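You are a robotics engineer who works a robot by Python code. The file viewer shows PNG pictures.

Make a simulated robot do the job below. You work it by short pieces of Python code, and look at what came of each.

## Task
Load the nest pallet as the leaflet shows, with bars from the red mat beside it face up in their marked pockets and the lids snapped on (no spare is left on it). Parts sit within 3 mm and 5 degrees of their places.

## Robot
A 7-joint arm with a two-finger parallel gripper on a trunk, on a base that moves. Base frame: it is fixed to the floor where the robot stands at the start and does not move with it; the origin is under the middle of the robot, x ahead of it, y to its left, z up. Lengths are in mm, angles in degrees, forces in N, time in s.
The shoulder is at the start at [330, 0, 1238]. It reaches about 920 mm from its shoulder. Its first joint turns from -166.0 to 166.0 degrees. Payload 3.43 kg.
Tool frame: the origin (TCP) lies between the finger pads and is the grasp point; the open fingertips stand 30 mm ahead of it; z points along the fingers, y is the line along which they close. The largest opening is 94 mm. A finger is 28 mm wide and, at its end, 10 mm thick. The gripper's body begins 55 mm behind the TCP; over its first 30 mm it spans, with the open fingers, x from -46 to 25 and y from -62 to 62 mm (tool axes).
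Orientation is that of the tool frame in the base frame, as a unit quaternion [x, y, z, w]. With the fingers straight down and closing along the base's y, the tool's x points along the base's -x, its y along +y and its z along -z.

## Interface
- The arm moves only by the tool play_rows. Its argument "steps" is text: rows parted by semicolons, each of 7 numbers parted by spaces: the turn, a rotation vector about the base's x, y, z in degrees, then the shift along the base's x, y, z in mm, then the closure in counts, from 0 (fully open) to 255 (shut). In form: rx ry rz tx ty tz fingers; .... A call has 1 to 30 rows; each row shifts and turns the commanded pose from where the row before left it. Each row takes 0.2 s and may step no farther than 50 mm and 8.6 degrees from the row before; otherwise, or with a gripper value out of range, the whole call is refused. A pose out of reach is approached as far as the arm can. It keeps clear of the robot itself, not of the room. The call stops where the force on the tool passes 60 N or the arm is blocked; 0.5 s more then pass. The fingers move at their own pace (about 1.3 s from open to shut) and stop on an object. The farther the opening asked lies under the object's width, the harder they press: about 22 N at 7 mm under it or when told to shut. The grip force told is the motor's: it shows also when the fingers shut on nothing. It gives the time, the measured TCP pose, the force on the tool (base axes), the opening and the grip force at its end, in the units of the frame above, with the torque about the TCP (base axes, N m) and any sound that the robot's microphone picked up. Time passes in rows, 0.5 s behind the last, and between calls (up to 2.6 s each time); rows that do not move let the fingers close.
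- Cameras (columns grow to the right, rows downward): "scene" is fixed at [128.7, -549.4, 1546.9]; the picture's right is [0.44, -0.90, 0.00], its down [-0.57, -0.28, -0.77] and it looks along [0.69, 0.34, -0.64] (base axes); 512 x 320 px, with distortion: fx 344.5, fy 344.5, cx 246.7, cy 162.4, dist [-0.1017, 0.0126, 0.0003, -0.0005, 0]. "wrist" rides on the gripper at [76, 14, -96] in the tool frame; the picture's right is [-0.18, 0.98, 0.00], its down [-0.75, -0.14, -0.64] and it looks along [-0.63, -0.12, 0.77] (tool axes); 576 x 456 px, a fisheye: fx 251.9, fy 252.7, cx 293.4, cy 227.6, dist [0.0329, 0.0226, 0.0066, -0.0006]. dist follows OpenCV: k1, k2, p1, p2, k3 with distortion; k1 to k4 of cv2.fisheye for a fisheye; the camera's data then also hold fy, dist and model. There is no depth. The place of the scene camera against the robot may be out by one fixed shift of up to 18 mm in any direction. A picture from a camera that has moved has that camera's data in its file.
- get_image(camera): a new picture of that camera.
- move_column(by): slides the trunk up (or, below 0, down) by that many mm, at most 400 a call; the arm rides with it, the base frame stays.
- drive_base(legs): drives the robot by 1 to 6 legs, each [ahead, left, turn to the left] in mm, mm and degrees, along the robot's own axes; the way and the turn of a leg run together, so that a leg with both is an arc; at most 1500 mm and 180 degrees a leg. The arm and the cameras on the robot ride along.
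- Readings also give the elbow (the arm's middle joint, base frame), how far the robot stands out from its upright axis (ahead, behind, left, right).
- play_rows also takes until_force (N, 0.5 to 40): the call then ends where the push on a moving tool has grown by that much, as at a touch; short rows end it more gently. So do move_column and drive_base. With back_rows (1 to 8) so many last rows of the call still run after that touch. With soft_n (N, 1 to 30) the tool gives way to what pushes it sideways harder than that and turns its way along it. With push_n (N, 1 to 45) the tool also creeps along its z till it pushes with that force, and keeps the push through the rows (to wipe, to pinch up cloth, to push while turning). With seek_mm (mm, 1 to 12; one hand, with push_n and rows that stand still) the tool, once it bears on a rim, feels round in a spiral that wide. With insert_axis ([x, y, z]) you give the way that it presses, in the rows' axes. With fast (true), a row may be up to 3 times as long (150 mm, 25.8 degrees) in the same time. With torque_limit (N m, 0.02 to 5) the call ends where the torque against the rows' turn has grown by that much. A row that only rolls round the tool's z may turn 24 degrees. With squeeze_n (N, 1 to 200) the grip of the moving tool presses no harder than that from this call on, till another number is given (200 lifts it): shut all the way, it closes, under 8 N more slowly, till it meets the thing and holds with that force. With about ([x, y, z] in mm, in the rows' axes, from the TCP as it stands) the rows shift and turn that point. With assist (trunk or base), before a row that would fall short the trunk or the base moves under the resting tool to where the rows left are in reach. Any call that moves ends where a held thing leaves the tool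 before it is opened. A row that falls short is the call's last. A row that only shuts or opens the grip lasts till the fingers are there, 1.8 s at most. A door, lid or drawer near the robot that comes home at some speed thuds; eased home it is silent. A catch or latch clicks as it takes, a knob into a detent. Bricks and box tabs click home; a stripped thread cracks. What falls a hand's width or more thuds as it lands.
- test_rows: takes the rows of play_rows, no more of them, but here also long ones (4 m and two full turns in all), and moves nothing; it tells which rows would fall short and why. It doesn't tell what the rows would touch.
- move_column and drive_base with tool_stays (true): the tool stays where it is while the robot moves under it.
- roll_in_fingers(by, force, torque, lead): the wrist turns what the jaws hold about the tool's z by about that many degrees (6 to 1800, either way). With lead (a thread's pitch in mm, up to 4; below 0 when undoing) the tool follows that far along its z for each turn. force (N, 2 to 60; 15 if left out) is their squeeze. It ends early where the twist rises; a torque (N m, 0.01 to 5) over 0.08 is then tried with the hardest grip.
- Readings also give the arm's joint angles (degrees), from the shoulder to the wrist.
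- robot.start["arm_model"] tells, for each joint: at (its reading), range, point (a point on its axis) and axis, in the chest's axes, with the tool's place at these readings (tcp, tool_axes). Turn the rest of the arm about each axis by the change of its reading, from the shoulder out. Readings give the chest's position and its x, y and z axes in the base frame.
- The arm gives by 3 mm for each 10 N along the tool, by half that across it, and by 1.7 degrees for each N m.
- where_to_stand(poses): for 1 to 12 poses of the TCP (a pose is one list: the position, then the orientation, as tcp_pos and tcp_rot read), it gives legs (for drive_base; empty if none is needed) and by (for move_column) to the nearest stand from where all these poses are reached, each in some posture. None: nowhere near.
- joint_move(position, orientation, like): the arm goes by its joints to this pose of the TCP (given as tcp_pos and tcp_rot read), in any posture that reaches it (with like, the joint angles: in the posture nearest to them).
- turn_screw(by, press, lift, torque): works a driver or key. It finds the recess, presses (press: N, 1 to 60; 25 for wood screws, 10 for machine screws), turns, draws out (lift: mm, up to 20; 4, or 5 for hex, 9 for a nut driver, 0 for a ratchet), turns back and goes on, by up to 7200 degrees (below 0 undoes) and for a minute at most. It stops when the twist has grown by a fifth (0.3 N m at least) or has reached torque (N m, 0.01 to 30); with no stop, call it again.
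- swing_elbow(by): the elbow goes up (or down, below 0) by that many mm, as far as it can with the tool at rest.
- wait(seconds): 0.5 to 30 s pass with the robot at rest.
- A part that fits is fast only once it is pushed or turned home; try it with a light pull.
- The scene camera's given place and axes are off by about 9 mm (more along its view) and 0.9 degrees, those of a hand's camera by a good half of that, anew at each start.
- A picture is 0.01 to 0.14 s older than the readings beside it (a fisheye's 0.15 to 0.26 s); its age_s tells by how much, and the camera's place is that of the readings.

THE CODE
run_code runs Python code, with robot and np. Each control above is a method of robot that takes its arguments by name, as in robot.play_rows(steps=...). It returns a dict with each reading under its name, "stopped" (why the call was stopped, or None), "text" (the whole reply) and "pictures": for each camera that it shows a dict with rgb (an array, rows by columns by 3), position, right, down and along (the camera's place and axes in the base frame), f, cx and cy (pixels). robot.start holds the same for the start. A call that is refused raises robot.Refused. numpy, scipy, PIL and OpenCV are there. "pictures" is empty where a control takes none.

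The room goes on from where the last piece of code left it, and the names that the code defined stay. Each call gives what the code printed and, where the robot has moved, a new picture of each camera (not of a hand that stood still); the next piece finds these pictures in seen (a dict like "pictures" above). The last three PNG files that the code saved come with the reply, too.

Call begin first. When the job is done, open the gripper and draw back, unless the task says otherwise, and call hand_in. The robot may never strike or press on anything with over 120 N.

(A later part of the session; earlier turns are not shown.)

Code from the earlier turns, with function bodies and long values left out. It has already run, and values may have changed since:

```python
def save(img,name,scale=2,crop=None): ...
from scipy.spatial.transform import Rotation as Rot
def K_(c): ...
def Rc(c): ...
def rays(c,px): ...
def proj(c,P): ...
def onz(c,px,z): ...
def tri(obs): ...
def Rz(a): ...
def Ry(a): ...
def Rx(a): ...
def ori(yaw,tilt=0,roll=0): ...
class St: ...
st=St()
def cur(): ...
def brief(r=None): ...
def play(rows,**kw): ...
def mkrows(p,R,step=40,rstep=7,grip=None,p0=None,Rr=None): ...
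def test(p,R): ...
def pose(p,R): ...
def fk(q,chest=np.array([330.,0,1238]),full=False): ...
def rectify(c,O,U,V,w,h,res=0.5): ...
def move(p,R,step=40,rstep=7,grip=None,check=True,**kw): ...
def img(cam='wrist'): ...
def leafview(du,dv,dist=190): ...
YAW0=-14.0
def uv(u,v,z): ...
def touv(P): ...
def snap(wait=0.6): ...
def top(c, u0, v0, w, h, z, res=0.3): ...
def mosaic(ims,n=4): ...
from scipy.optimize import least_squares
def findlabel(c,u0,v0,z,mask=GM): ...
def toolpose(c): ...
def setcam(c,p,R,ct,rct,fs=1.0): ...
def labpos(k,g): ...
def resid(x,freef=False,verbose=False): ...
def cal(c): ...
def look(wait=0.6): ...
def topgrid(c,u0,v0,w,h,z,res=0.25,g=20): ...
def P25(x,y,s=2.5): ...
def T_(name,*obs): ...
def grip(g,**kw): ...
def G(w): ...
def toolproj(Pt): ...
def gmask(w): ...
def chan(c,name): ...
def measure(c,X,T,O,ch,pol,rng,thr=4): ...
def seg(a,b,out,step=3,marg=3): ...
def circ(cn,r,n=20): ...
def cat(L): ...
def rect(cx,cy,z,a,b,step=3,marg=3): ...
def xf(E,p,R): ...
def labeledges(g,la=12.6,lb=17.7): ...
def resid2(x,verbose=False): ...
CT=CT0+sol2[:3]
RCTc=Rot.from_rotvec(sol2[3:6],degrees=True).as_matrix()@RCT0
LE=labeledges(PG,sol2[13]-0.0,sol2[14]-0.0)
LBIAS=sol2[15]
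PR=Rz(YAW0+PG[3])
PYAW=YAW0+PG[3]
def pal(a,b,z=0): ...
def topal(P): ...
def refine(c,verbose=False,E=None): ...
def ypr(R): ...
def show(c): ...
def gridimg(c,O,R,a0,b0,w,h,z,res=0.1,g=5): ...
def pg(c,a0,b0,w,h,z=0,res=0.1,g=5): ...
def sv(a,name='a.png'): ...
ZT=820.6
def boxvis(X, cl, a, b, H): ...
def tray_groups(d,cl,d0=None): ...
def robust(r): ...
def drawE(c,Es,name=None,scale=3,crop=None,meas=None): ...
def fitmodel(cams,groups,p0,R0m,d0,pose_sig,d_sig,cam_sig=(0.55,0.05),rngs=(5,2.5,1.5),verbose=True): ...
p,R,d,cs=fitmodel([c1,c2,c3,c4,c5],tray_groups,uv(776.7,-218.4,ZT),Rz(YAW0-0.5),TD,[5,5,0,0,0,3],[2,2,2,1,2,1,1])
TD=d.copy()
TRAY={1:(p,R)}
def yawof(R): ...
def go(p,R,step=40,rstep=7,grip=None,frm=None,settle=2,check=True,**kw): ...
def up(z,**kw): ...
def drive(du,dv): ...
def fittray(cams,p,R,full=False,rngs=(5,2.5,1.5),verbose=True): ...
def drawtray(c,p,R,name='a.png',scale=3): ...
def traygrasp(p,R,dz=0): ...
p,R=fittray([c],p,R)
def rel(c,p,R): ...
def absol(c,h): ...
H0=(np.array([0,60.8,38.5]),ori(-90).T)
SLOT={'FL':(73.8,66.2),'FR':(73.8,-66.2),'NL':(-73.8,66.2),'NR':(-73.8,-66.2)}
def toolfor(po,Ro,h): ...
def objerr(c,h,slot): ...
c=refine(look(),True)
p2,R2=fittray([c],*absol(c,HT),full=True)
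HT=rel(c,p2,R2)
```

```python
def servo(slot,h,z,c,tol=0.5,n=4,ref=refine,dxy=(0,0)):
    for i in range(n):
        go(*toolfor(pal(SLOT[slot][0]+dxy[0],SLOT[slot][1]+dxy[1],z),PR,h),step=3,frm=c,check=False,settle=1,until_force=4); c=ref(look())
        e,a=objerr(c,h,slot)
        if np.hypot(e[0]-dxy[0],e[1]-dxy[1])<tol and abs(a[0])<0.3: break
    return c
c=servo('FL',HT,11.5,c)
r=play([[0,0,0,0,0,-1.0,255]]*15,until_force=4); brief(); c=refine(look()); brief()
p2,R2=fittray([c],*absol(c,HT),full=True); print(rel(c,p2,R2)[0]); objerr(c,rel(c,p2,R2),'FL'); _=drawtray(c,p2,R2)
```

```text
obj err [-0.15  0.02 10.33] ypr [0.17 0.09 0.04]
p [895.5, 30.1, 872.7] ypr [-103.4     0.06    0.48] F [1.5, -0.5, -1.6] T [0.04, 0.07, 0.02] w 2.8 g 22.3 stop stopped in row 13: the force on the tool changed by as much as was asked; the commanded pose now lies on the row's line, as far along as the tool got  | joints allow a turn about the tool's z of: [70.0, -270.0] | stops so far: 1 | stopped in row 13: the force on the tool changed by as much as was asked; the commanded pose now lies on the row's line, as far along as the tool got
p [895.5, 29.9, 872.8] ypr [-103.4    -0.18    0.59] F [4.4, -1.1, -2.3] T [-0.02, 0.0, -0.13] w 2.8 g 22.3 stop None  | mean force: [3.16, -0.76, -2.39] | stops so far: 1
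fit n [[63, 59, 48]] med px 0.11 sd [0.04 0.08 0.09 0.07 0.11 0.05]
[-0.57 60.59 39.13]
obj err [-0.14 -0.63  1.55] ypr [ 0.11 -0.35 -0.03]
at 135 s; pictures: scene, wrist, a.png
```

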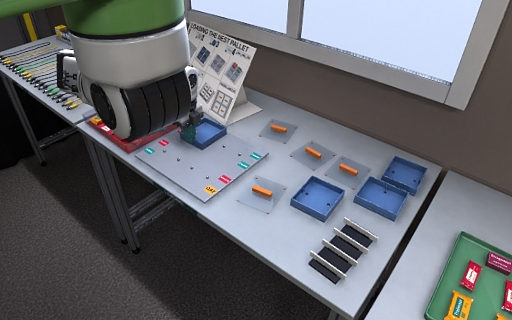

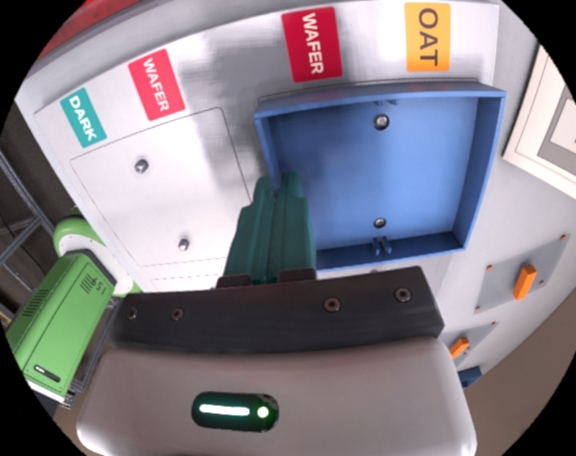

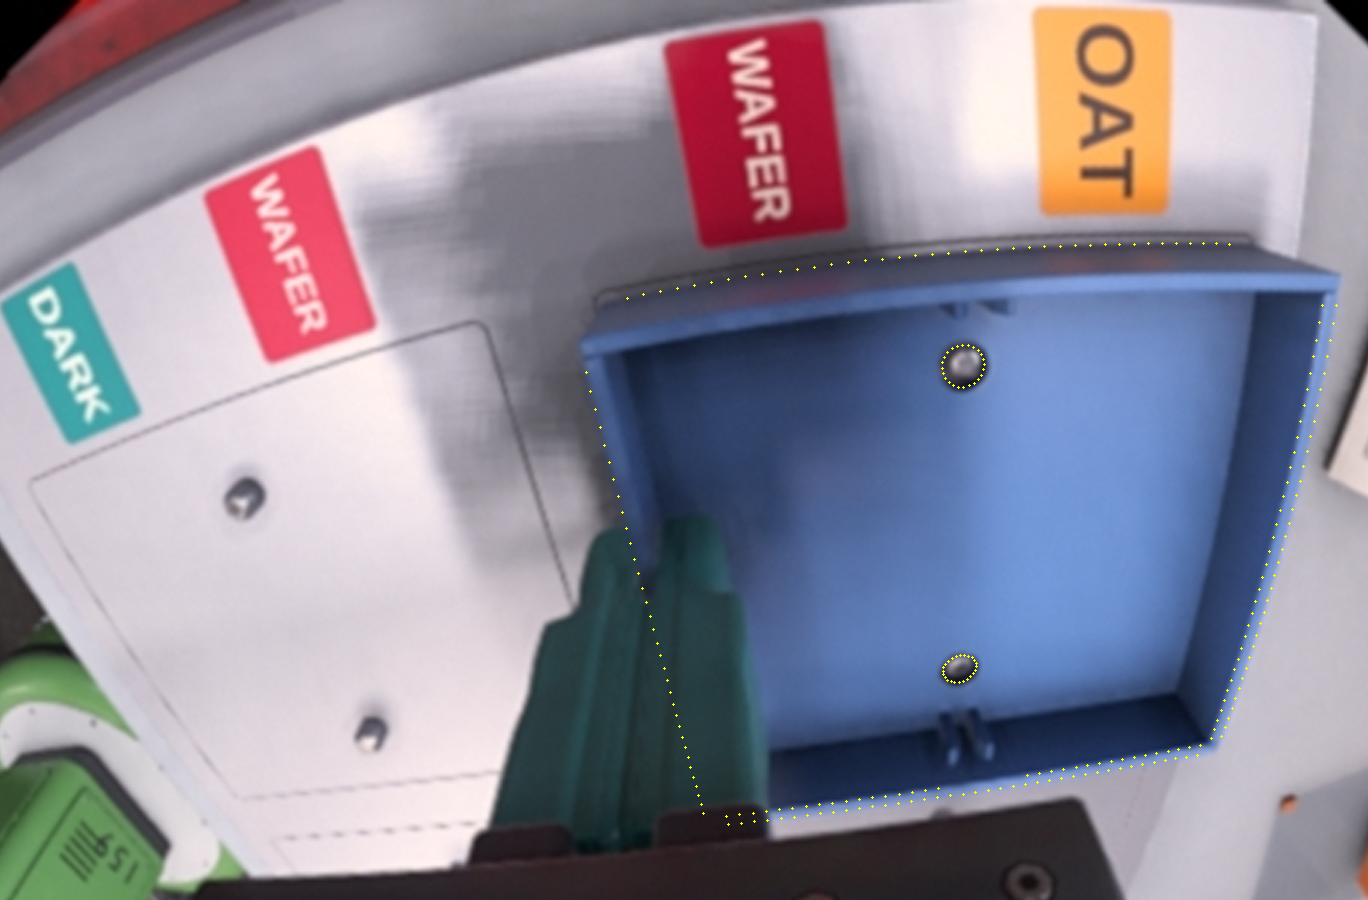

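```python
r=play([[0,0,0,0,0,-0.7,255]]*5,until_force=4); brief(); c=refine(look()); brief(); objerr(c,HT,'FL')
grip(G(16)); st.r=robot.wait(seconds=0.5); brief()
play([[0,0,0,0,0,10,st.grip]]*5); c=refine(look())
p2,R2=fittray([c],pal(*SLOT['FL']),PR,full=True); print(topal(p2),Rot.from_matrix(PR.T@R2).as_euler('ZYX',degrees=True)); _=drawtray(c,p2,R2)
```

```text
p [895.6, 30.3, 872.7] ypr [-103.49   -0.1     0.5 ] F [3.2, 0.1, -1.5] T [0.0, 0.04, -0.06] w 2.8 g 21.8 stop stopped in row 5: the force on the tool changed by as much as was asked; the commanded pose now lies on the row's line, as far along as the tool got  | joints allow a turn about the tool's z of: [70.0, -270.0] | stops so far: 1 | stopped in row 5: the force on the tool changed by as much as was asked; the commanded pose now lies on the row's line, as far along as the tool got
p [895.5, 30.5, 872.7] ypr [-103.4   -0.1    0.5] F [4.3, -0.6, -2.2] T [-0.02, -0.02, -0.11] w 2.8 g 21.5 stop None  | mean force: [4.16, -0.45, -2.01] | stops so far: 1
obj err [-0.12 -0.    1.25] ypr [ 0.06 -0.14 -0.13]
p [895.1, 30.5, 873.0] ypr [-103.33   -0.1     0.5 ] F [-1.1, 1.3, -0.4] T [0.03, -0.01, 0.0] w 16.7 g 0.1 stop None  | mean force: [-0.08, -0.14, 0.17] | stops so far: 1
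fit n [[118, 75, 30]] med px 0.18 sd [0.05 0.09 0.12 0.12 0.15 0.06]
[74.87 63.39 -1.78] [ 1.38 -1.87  2.38]
at 141 s; pictures: scene, wrist, a.png
```

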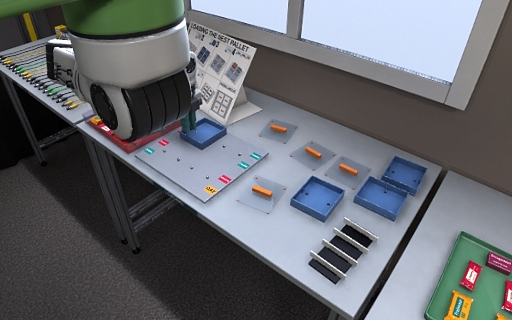

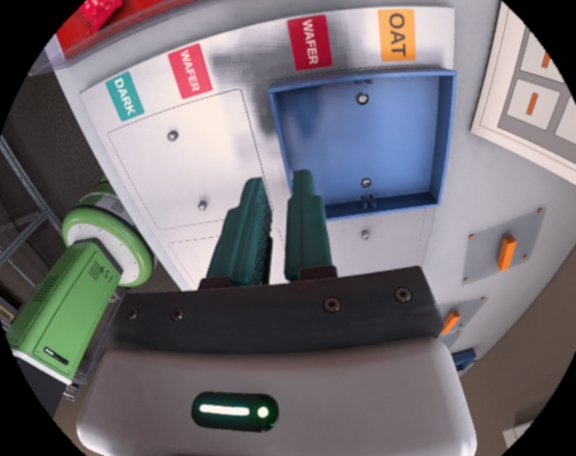

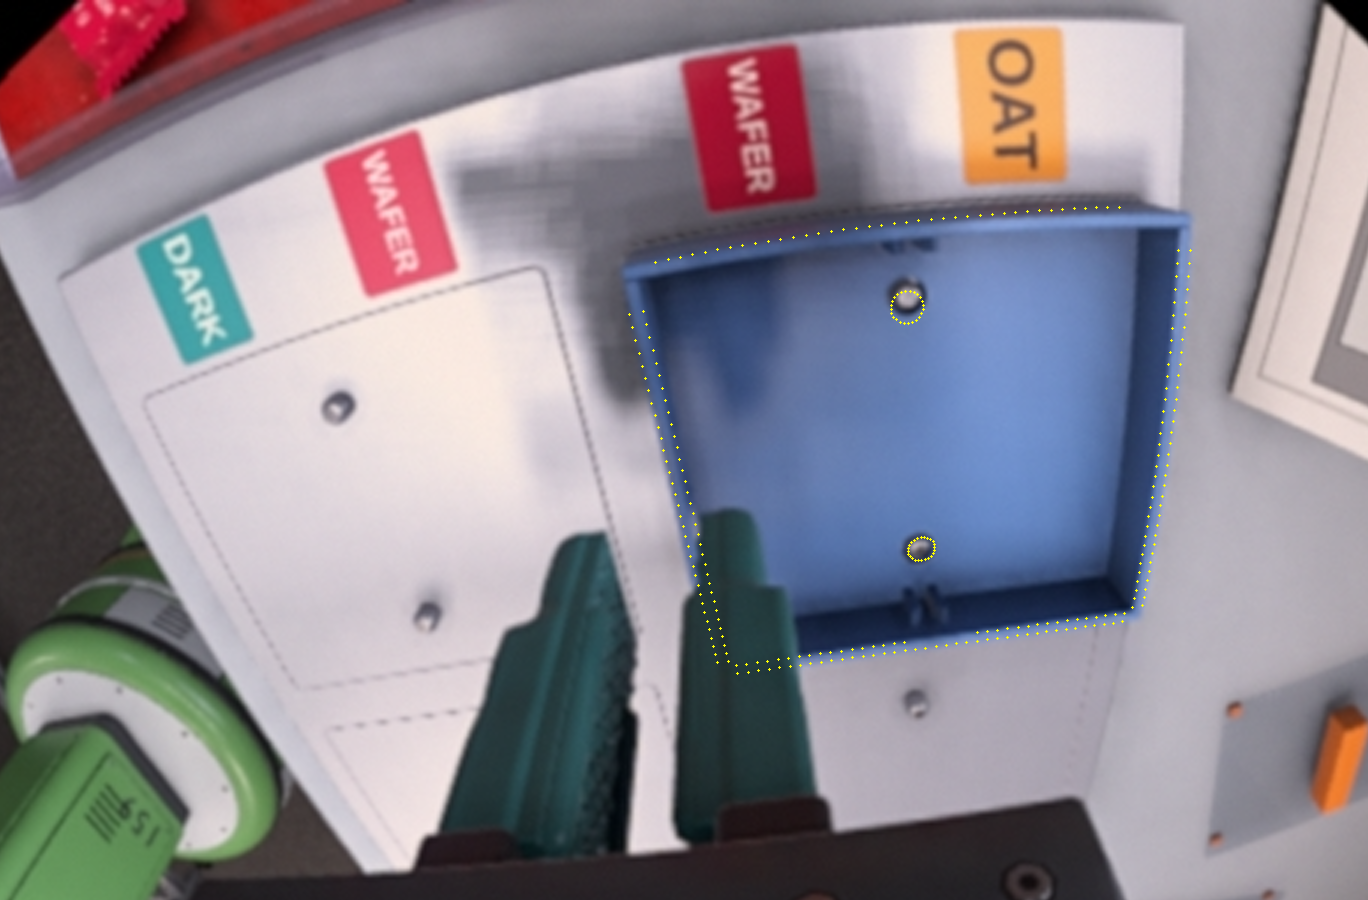

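```python
def tray_groups2(d,cl,d0=None):
    a,b,H,t,zf,hr,hs=d; a0,b0,H0,t0,zf0,hr0,hs0=(d if d0 is None else d0)
    Gs=tray_groups(d,cl,d0); Gs=[g for g in Gs if not (g[1]=='blue' and g[2]==1)]
    fl=[]; ro=[]
    for ax,sg in [(0,1),(0,-1),(1,1),(1,-1)]:
        o=np.zeros(3); o[ax]=sg; tn=np.zeros(3); tn[1-ax]=1
        h=(a,b)[ax]; h0=(a0,b0)[ax]; L=(b0,a0)[ax]
        s=np.arange(-L+5,L-4.9,3.0)[:,None]
        if sg*cl[ax]<h0-35:
            s2=s[np.abs(s[:,0])>(10 if ax==1 else -1)]
            X0=o*(h0-t0)+tn*s2+[0,0,zf0]; X1=X0-o*3; vis=boxvis(X1,cl,a0-t0,b0-t0,H0); s2=s2[vis]
            fl.append((o*(h-t)+tn*s2+[0,0,zf],np.tile(tn,(len(s2),1)),np.tile(o,(len(s2),1))))
        if sg*cl[ax]>h0+20:
            ro.append((o*h+tn*s+[0,0,H],np.tile(tn,(len(s),1)),np.tile(o,(len(s),1))))
    if fl and len(cat(fl)[0]): Gs.append((cat(fl),'lum',-1,4))
    if ro: Gs.append((cat(ro),'lum',-1,4))
    return Gs
def checktray(cams,slot,name='a.png'):
    p,R,_,cs=fitmodel(cams,tray_groups2,pal(*SLOT[slot]),PR,TD,[1.5,1.5,1.5,1,1,1],[0]*7,cam_sig=(0,0),rngs=(2.5,1.5,1.2))
    print(slot,topal(p)-np.r_[SLOT[slot],0],Rot.from_matrix(PR.T@R).as_euler('ZYX',degrees=True))
    c=cams[-1]
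    if name: drawE(c,[xf(g[0],p,R)[0] for g in tray_groups2(TD,(c['position']-p)@R)],name)
    return p,R
ca=c
go(pal(60,20,110),ori(PYAW-90)); cb=refine(look(),True)
_=checktray([ca,cb],'FL')
sv(pg(cb,74,66,140,140,5.3,0.15,10),'a2.png')
```

```text
refine n 68 dx [-0.15 -0.48 -0.61 -0.03 -0.01 -0.01] med 0.09085369832227774
fit n [[86, 58, 56, 39], [112, 92, 96]] med px 0.22 sd [0.02 0.03 0.05 0.06 0.09 0.03]
FL [-0.19 -0.01  0.91] [ 0.15 -0.03  0.26]
at 143 s; pictures: scene, wrist, a.png, a2.png
```

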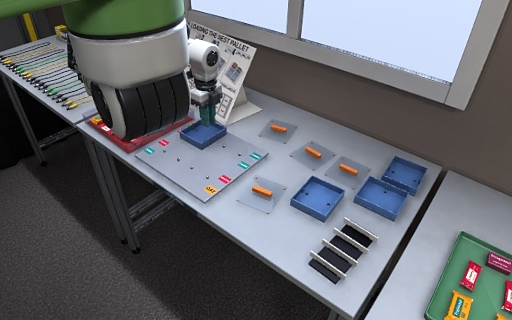

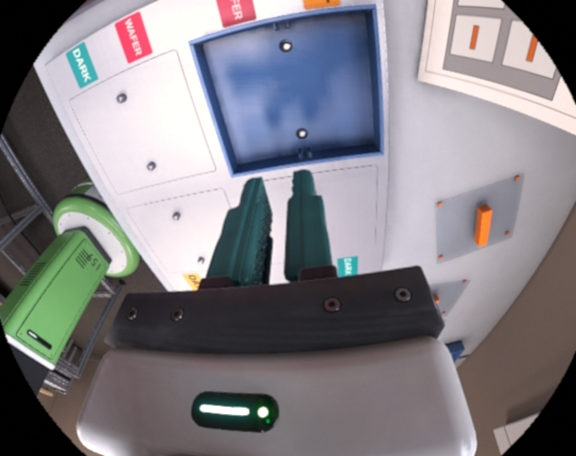

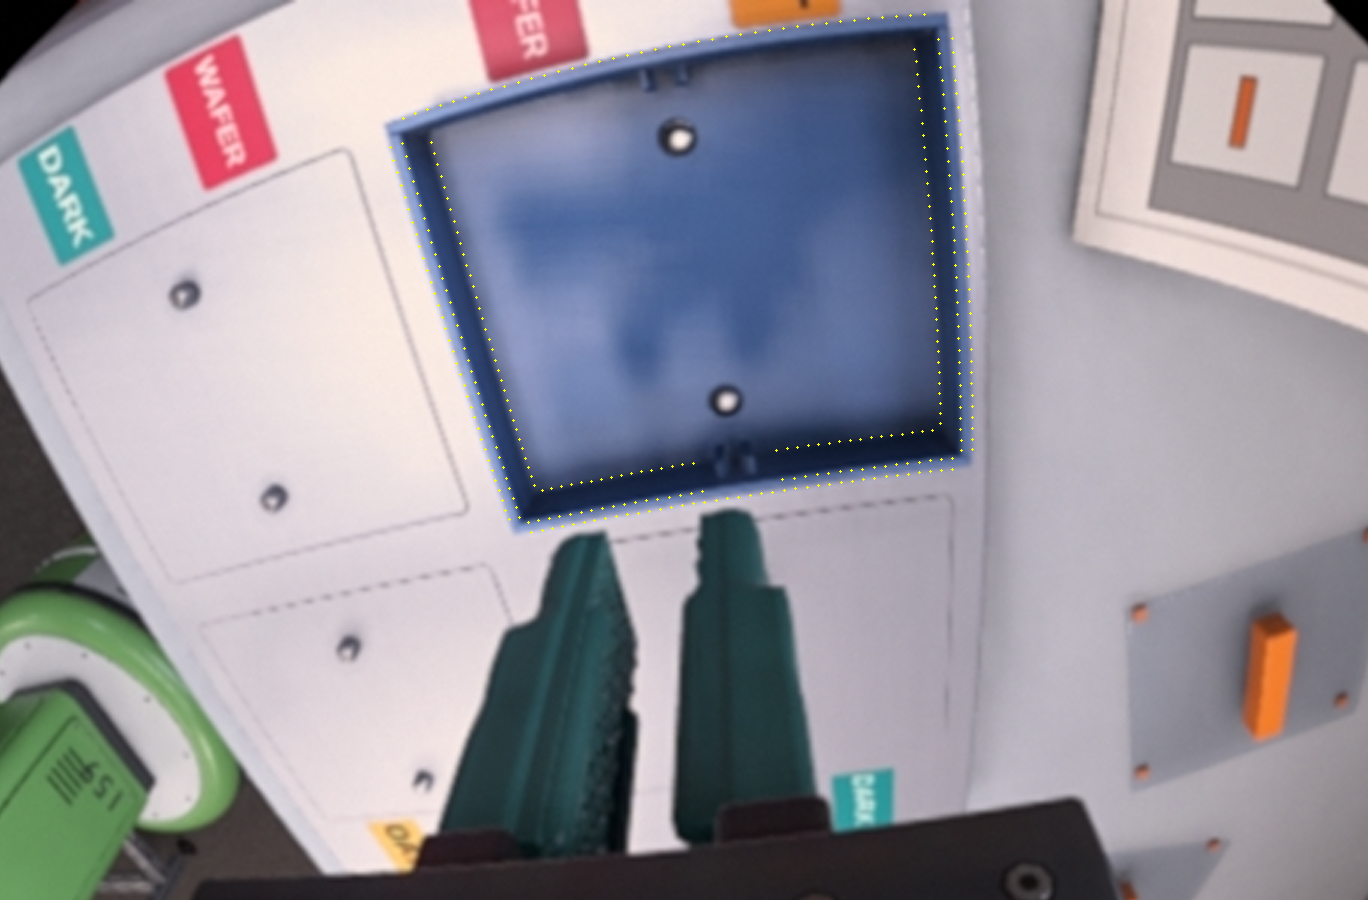

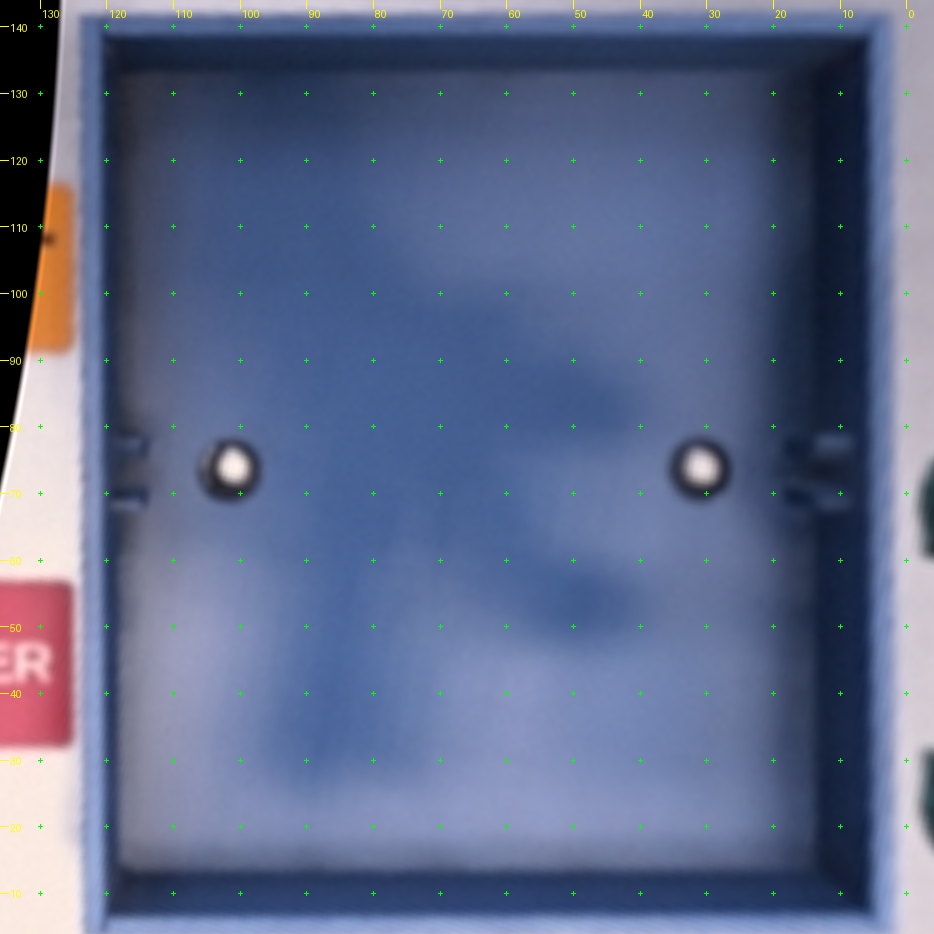

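```python
PLACED={'FL':(_[0],_[1])}
def hitbox(X,C,box,m=2.0):
    p,R,a,b,z0,z1=box; x=(X-p)@R; c=(C-p)@R; d=c-x
    lo=np.array([-a-m,-b-m,z0-m]); hi=np.array([a+m,b+m,z1+m])
    with np.errstate(all='ignore'):
        t1=(lo-x)/d; t2=(hi-x)/d
    tn=np.minimum(t1,t2).max(1); tf=np.maximum(t1,t2).min(1)
    return (tn<tf)&(tf>0)&(tn<1)
def traybox(p,R): return (p,R,TD[0],TD[1],0,TD[2])
HELD=[None]  # function cam -> box
def refine2(c,verbose=False):
    p0,R0_=toolpose(c); x=np.zeros(6)
    for ch in ('blue','lum','chroma'): chan(c,ch)
    c['mask']=c.get('mask',gmask(c['w']))
    def camx(x): 
        R=Rot.from_rotvec(x[3:],degrees=True).as_matrix()@R0_
        d=setcam(c,p0+x[:3],R,CT,RCTc); d['tp']=p0+x[:3]; d['tR']=R; return d
    for rng in (3.5,1.5):
        cam=camx(x); C=cam['position']
        boxes={k:traybox(*v) for k,v in PLACED.items()}
        if HELD[0]: boxes['held']=HELD[0](cam)
        Gs=[(LE,'chroma',-1,8,LBIAS,None,0.3)]
        for k,(p,R) in PLACED.items():
            for E,ch,pol,thr in tray_groups2(TD,(C-p)@R): Gs.append((xf(E,p,R),ch,pol,thr,0,k,0.7))
        XS=[];MS=[];NS=[];BS=[];WS=[];cnt=[]
        for E,ch,pol,thr,bias,own,sg in Gs:
            m,n,ok=measure(cam,*E,ch,pol,rng,thr)
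            for k,bx in boxes.items():
                if k!=own: ok&=~hitbox(E[0],C,bx,3.0)
            XS.append(E[0][ok]);MS.append(m[ok]);NS.append(n[ok]);BS.append(np.full(ok.sum(),bias));WS.append(np.full(ok.sum(),sg));cnt.append(int(ok.sum()))
        X=np.vstack(XS);m=np.vstack(MS);n=np.vstack(NS);B=np.concatenate(BS);W=np.concatenate(WS)
        if len(X)<15: print('few refs'); return cal(c)
        def f(x):
            r=(((proj(camx(x),X)-m)*n).sum(1)+B)/W
            return np.r_[robust(r),x[:3]/0.55,x[3:]/0.05]
        s=least_squares(f,x); x=s.x
    if verbose: print('refine n',cnt[0],sum(cnt[1:]),'dx',x,'med %.2f'%np.median(np.abs(s.fun[:-6])*W))
    out=camx(x); out['used']=X; return out
go(uv(900,-100,960),ori(YAW0-90),grip=G(26))
go(uv(870,-220,930),ori(YAW0-88)); c=look(); print(st.r['joint angles'])
p,R=fittray([c],uv(920.5,-219,ZT),Rz(YAW0+3),rngs=(8,5,2.5,1.5)); print(touv(p),yawof(R)); TRAY[2]=(p,R); _=drawtray(c,p,R)
```

```text
[-43.1, 76.0, 105.5, 107.9, -71.7, -79.8, 20.0]
fit n [[132, 85, 48]] med px 0.13 sd [0.03 0.04 0.   0.   0.   0.04]
[ 922.49 -218.9   820.6 ] -10.52008561234789
at 147 s; pictures: scene, wrist, a.png
```

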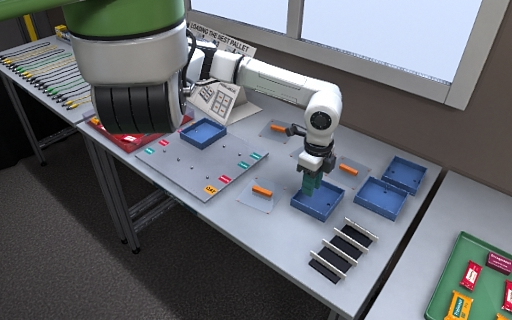

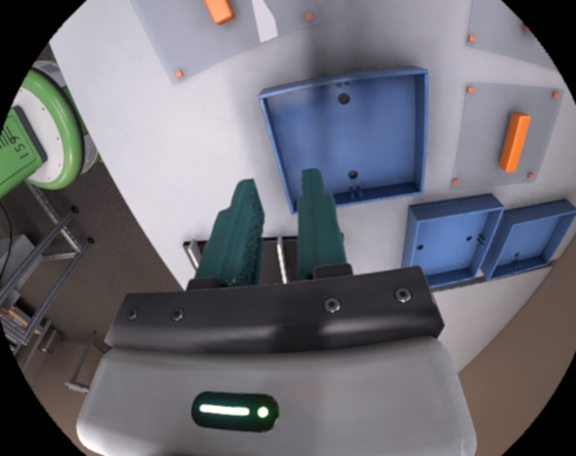

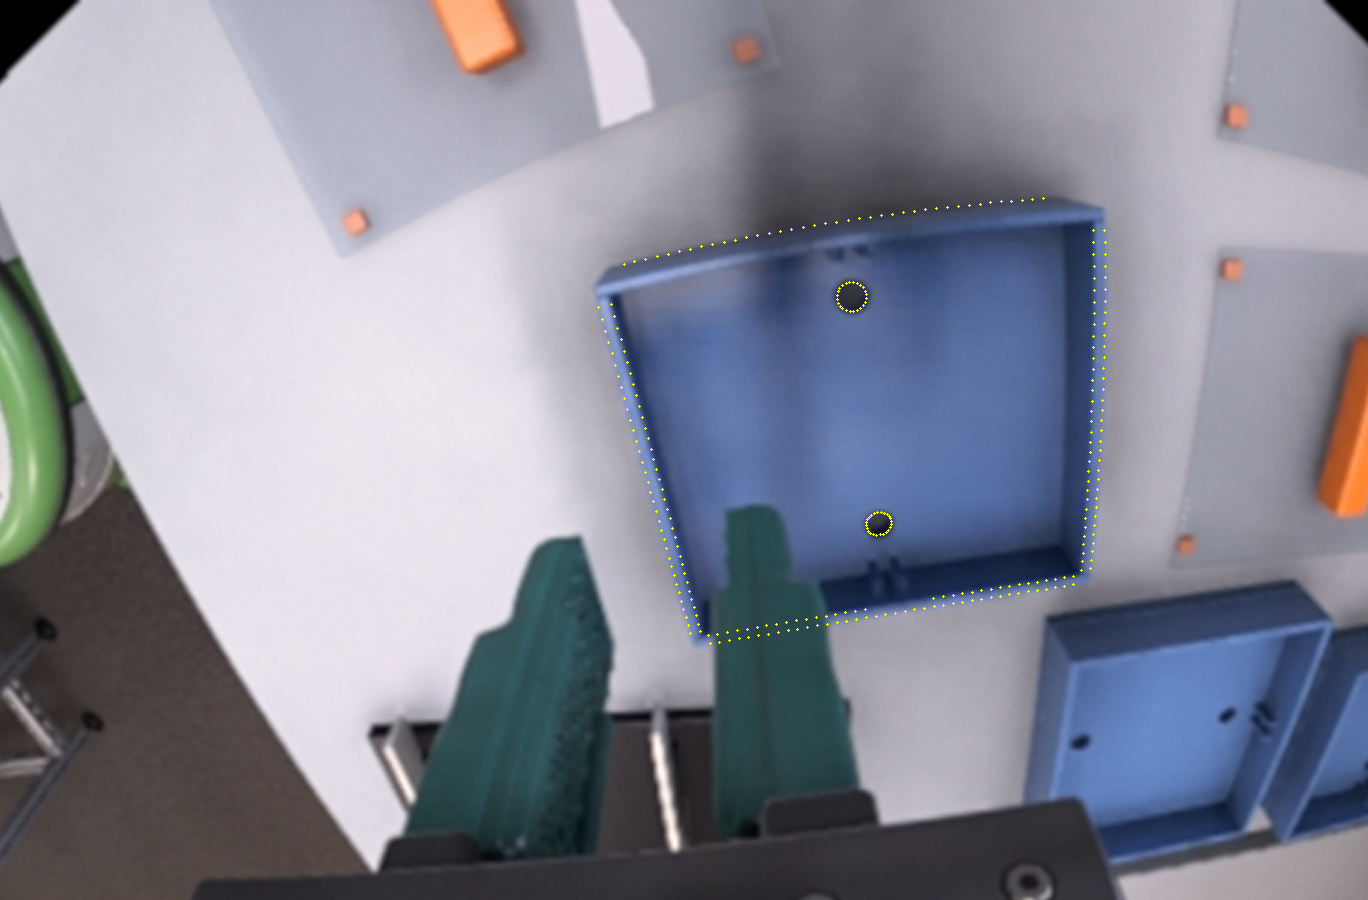

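```python
def picktray(p,R,c):
    go(*traygrasp(p,R,35),step=20,frm=c); c=look()
    p,R=fittray([c],p,R,verbose=False); print('err',traygrasp(p,R,35)[0]-c['tp'],ypr(c['tR']),yawof(R))
    go(*traygrasp(p,R,7),step=10,frm=c,until_force=6); c=look()
    p,R=fittray([c],p,R,verbose=False); print('err',traygrasp(p,R,7)[0]-c['tp'],ypr(c['tR']),yawof(R))
    go(*traygrasp(p,R,0),step=4,frm=c,until_force=6); c=look()
    p,R=fittray([c],p,R,verbose=False); print('err',traygrasp(p,R,0)[0]-c['tp'],ypr(c['tR']),yawof(R))
    h=rel(c,p,R)
    grip(255); st.r=robot.wait(seconds=0.6); brief()
    assert 1.5<st.r['gripper_width']<4
    play([[0,0,0,0,0,8,255]]*4); c=look(); brief()
    p2,R2=fittray([c],*absol(c,(np.array([h[0][0],60.6,h[0][2]]),H0[1])),full=True); h=rel(c,p2,R2); print(h[0],Rot.from_matrix(R2).as_euler('ZYX',degrees=True))
    return h
def hovertray(slot,h):
    HELD[0]=lambda cam: traybox(*absol(cam,h))
    go(*toolfor(pal(*SLOT[slot],55),PR,h),step=35); print(st.r['joint angles'])
    c=refine2(look(),True); objerr(c,h,slot)
    go(*toolfor(pal(*SLOT[slot],17),PR,h),step=10,frm=c,until_force=5); c=refine2(look(),True)
    p2,R2=fittray([c],*absol(c,h),full=True); h=rel(c,p2,R2); print(h[0]); objerr(c,h,slot)
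    drawE(c,[c['used']]+[xf(g[0],p2,R2)[0] for g in tray_groups(TD,(c['position']-p2)@R2)],'a.png')
    return h,c
HT=picktray(p,R,c); up(940)
HT,c=hovertray('FR',HT)
```

```text
err [0.36 0.49 0.98] [-100.38   -0.04   -0.35] -10.402713101258266
err [-1.36 -1.34  0.38] [-100.39    0.4     0.13] -10.773007847056267
err [0.14 0.16 0.52] [-100.51   -0.33   -0.06] -10.58402726985837
p [781.4, -424.0, 858.9] ypr [-100.87   -0.41   -0.04] F [0.3, 0.2, -0.4] T [-0.01, 0.02, 0.05] w 2.7 g 22.0 stop None  | mean force: [0.27, 0.23, 0.22] | stops so far: 1
p [782.3, -424.2, 891.9] ypr [-100.96   -0.35   -0.29] F [0.2, 0.2, -2.4] T [-0.01, 0.09, 0.03] w 2.7 g 21.6 stop None  | mean force: [0.27, -0.28, -1.58] | stops so far: 1
fit n [[90, 60, 33]] med px 0.10 sd [0.04 0.04 0.08 0.07 0.1  0.04]
[ 0.59 60.59 38.7 ] [-10.95   0.52  -0.14]
[-82.9, 81.6, 108.8, 97.0, -78.9, -72.3, 71.8]
refine n 26 65 dx [-0.7  -0.65 -0.33  0.01 -0.04  0.02] med 0.16
obj err [-0.55 -0.44 58.11] ypr [ 0.27 -0.05  0.14]
refine n 23 58 dx [-0.6  -1.57 -0.09 -0.02  0.02 -0.01] med 0.21
fit n [[79, 60, 48]] med px 0.11 sd [0.04 0.06 0.08 0.07 0.1  0.05]
[ 0.43 60.61 38.8 ]
obj err [ 1.71 -0.87 14.3 ] ypr [ 0.    0.29 -0.07]
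at 162 s; pictures: scene, wrist, a.png
```

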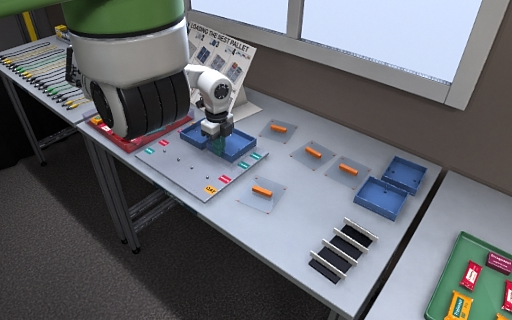

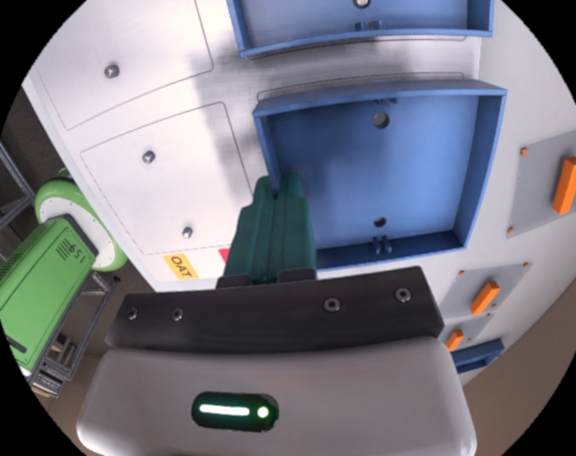

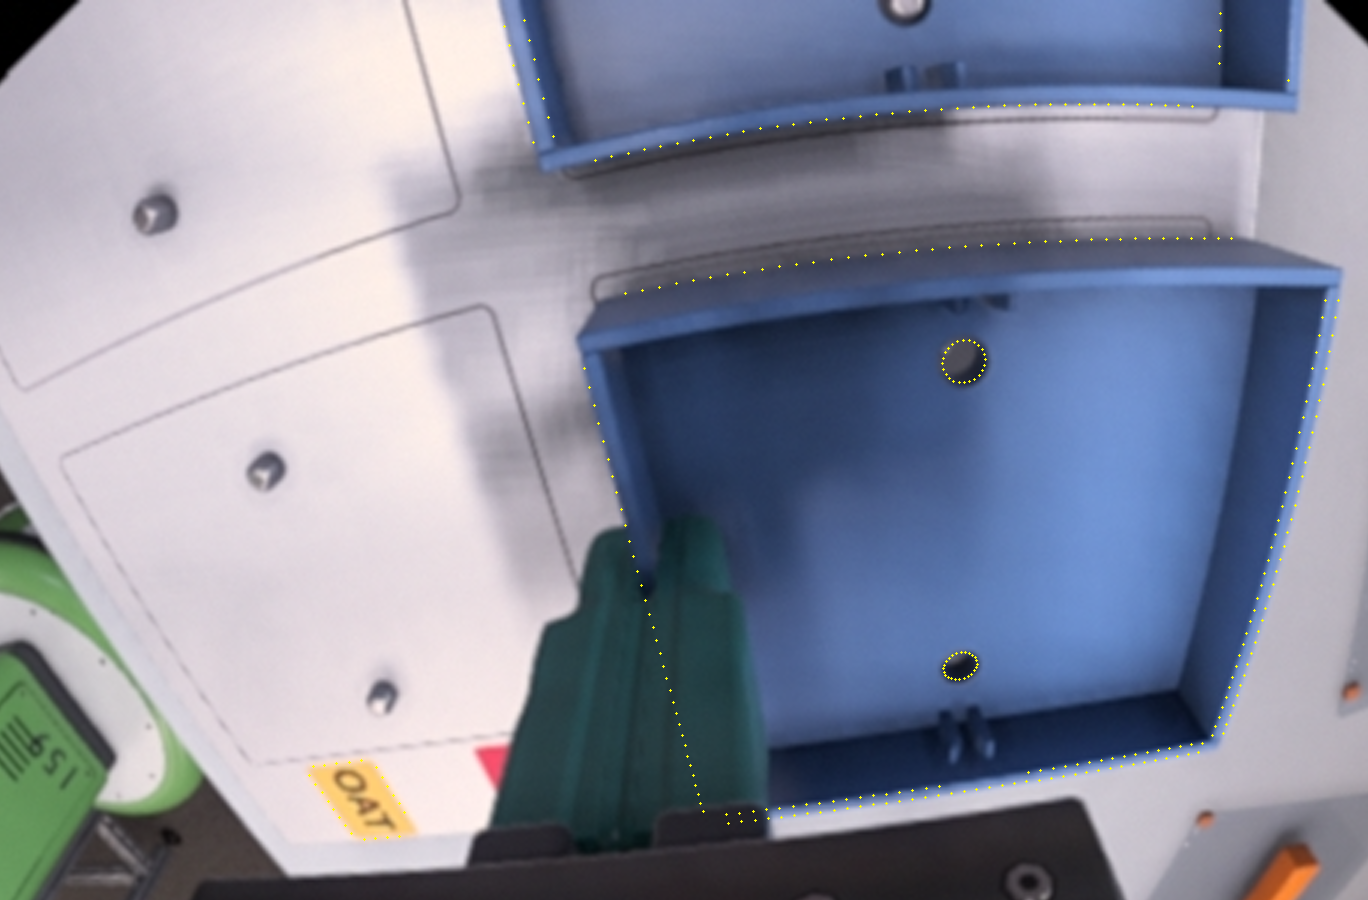

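```python
def seattray(slot,h,c):
    c=servo(slot,h,11.5,c,ref=refine2)
    for i in range(3):
        r=play([[0,0,0,0,0,-1.0,255]]*14,until_force=5); c=refine2(look()); brief()
        e,a=objerr(c,h,slot)
        if e[2]<2.0: break
        if e[2]>5: break
    p2,R2=absol(c,h); drawtray(c,p2,R2)
    return c,e
c,e=seattray('FR',HT,c)
```

```text
obj err [ 0.62 -0.77 10.44] ypr [-0.01  0.2  -0.16]
obj err [ 0.25  0.01 11.33] ypr [-0.02 -0.31 -0.15]
p [865.3, -98.2, 872.4] ypr [-103.65   -0.24    0.68] F [-0.4, -0.9, -0.9] T [0.01, 0.09, 0.06] w 2.7 g 22.3 stop None  | mean force: [-0.3, -0.26, -1.22] | stops so far: 1
obj err [ 0.89 -1.24  1.21] ypr [-0.09 -0.34  0.03]
at 169 s; pictures: scene, wrist, a.png
```

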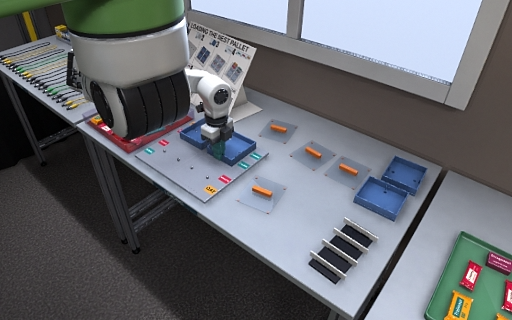

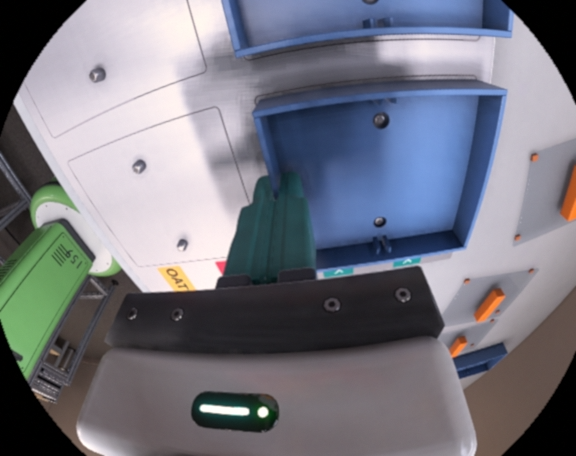

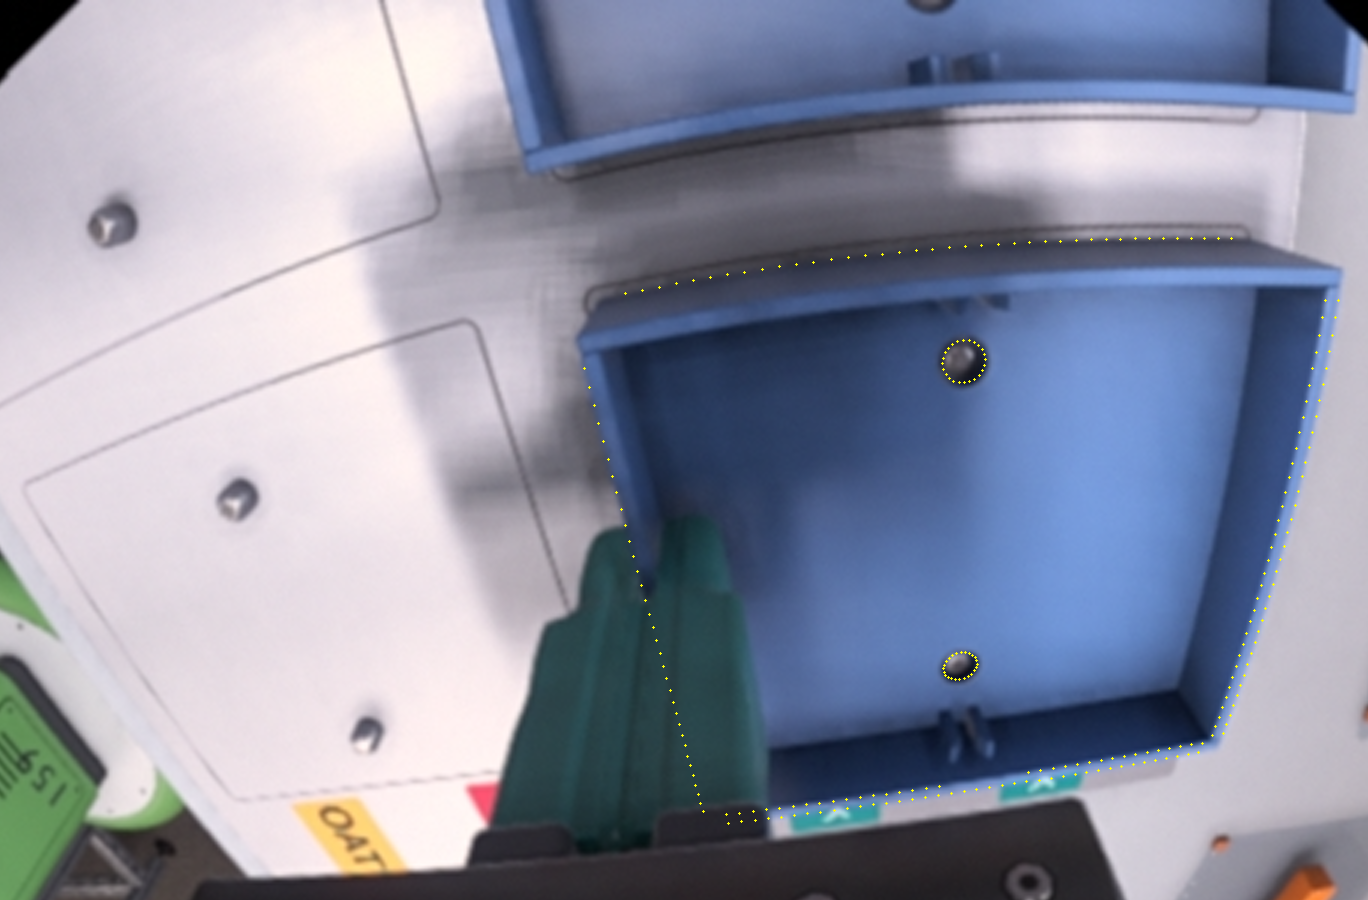

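```python
def releasetray(slot,h):
    r=play([[0,0,0,0,0,-0.7,255]]*4,until_force=4); c=refine2(look()); brief(); objerr(c,h,slot)
    grip(G(16)); st.r=robot.wait(seconds=0.5); HELD[0]=None
    play([[0,0,0,0,0,10,st.grip]]*5); ca=refine2(look())
    go(pal(SLOT[slot][0]-14,SLOT[slot][1]-40,115),ori(PYAW-90)); cb=refine2(look(),True)
    PLACED[slot]=checktray([ca,cb],slot)
releasetray('FR',HT)
```

```text
p [864.4, -97.8, 873.1] ypr [-103.49   -0.25    0.68] F [-0.7, 1.0, -1.6] T [0.0, 0.1, -0.01] w 2.7 g 22.3 stop None  | mean force: [0.08, 0.16, -1.6] | stops so far: 1
obj err [ 0.09 -1.62  1.31] ypr [-0.02 -0.35  0.07]
refine n 71 25 dx [-0.71  0.03 -0.97 -0.    0.   -0.03] med 0.14
fit n [[80, 58, 55, 39], [119, 90, 97]] med px 0.26 sd [0.02 0.04 0.06 0.07 0.11 0.04]
FR [ 0.27 -1.31  0.63] [ 0.19 -0.39  0.21]
at 175 s; pictures: scene, wrist, a.png
```

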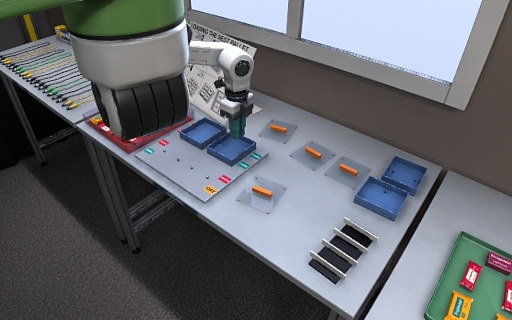

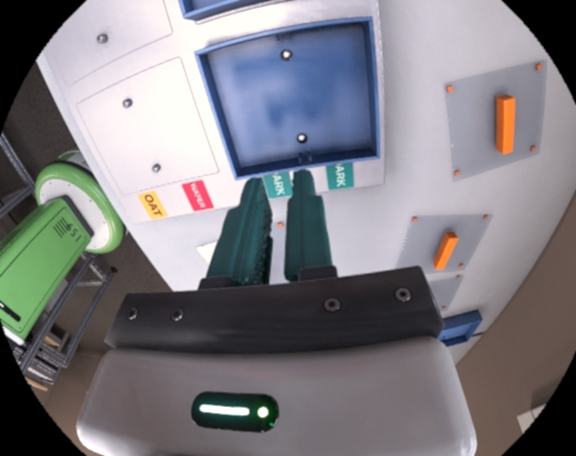

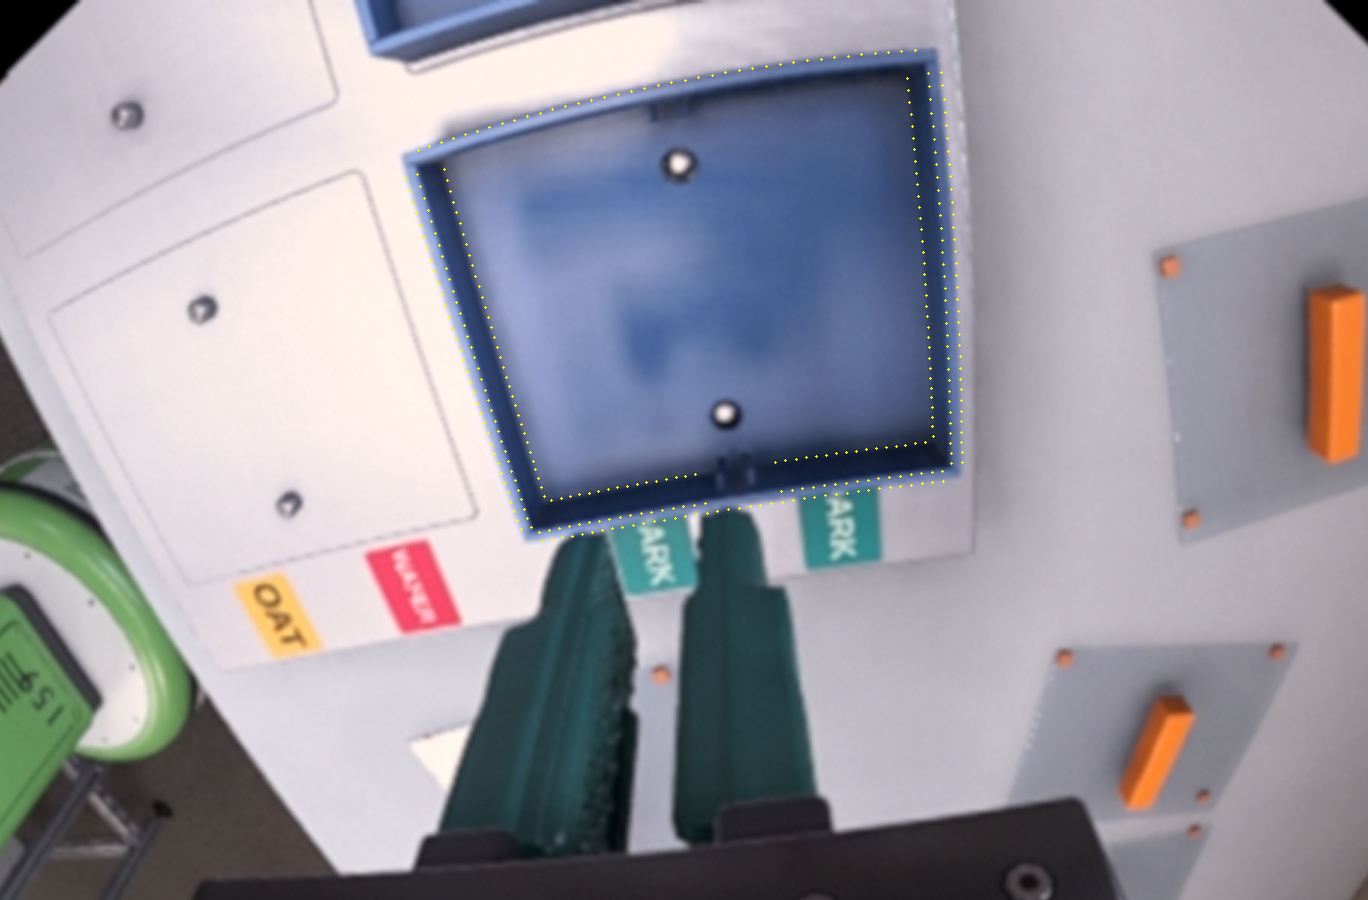

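```python
go(uv(900,-100,970),ori(YAW0-90),grip=G(26))
drive(100,-10)
go(uv(1040,-380,960),ori(YAW0-90)); c=look(); print(st.r['joint angles'])
topgrid(c,1100,-370,260,320,826,0.3).save('a.png')
```

```text
shoulder [ 586.68 -131.27 1307.1 ] [220.6, -189.9, -14.1] None
[-15.8, 76.1, 95.4, 82.3, -76.9, -83.0, 22.2]
at 181 s; pictures: scene, wrist, a.png
```

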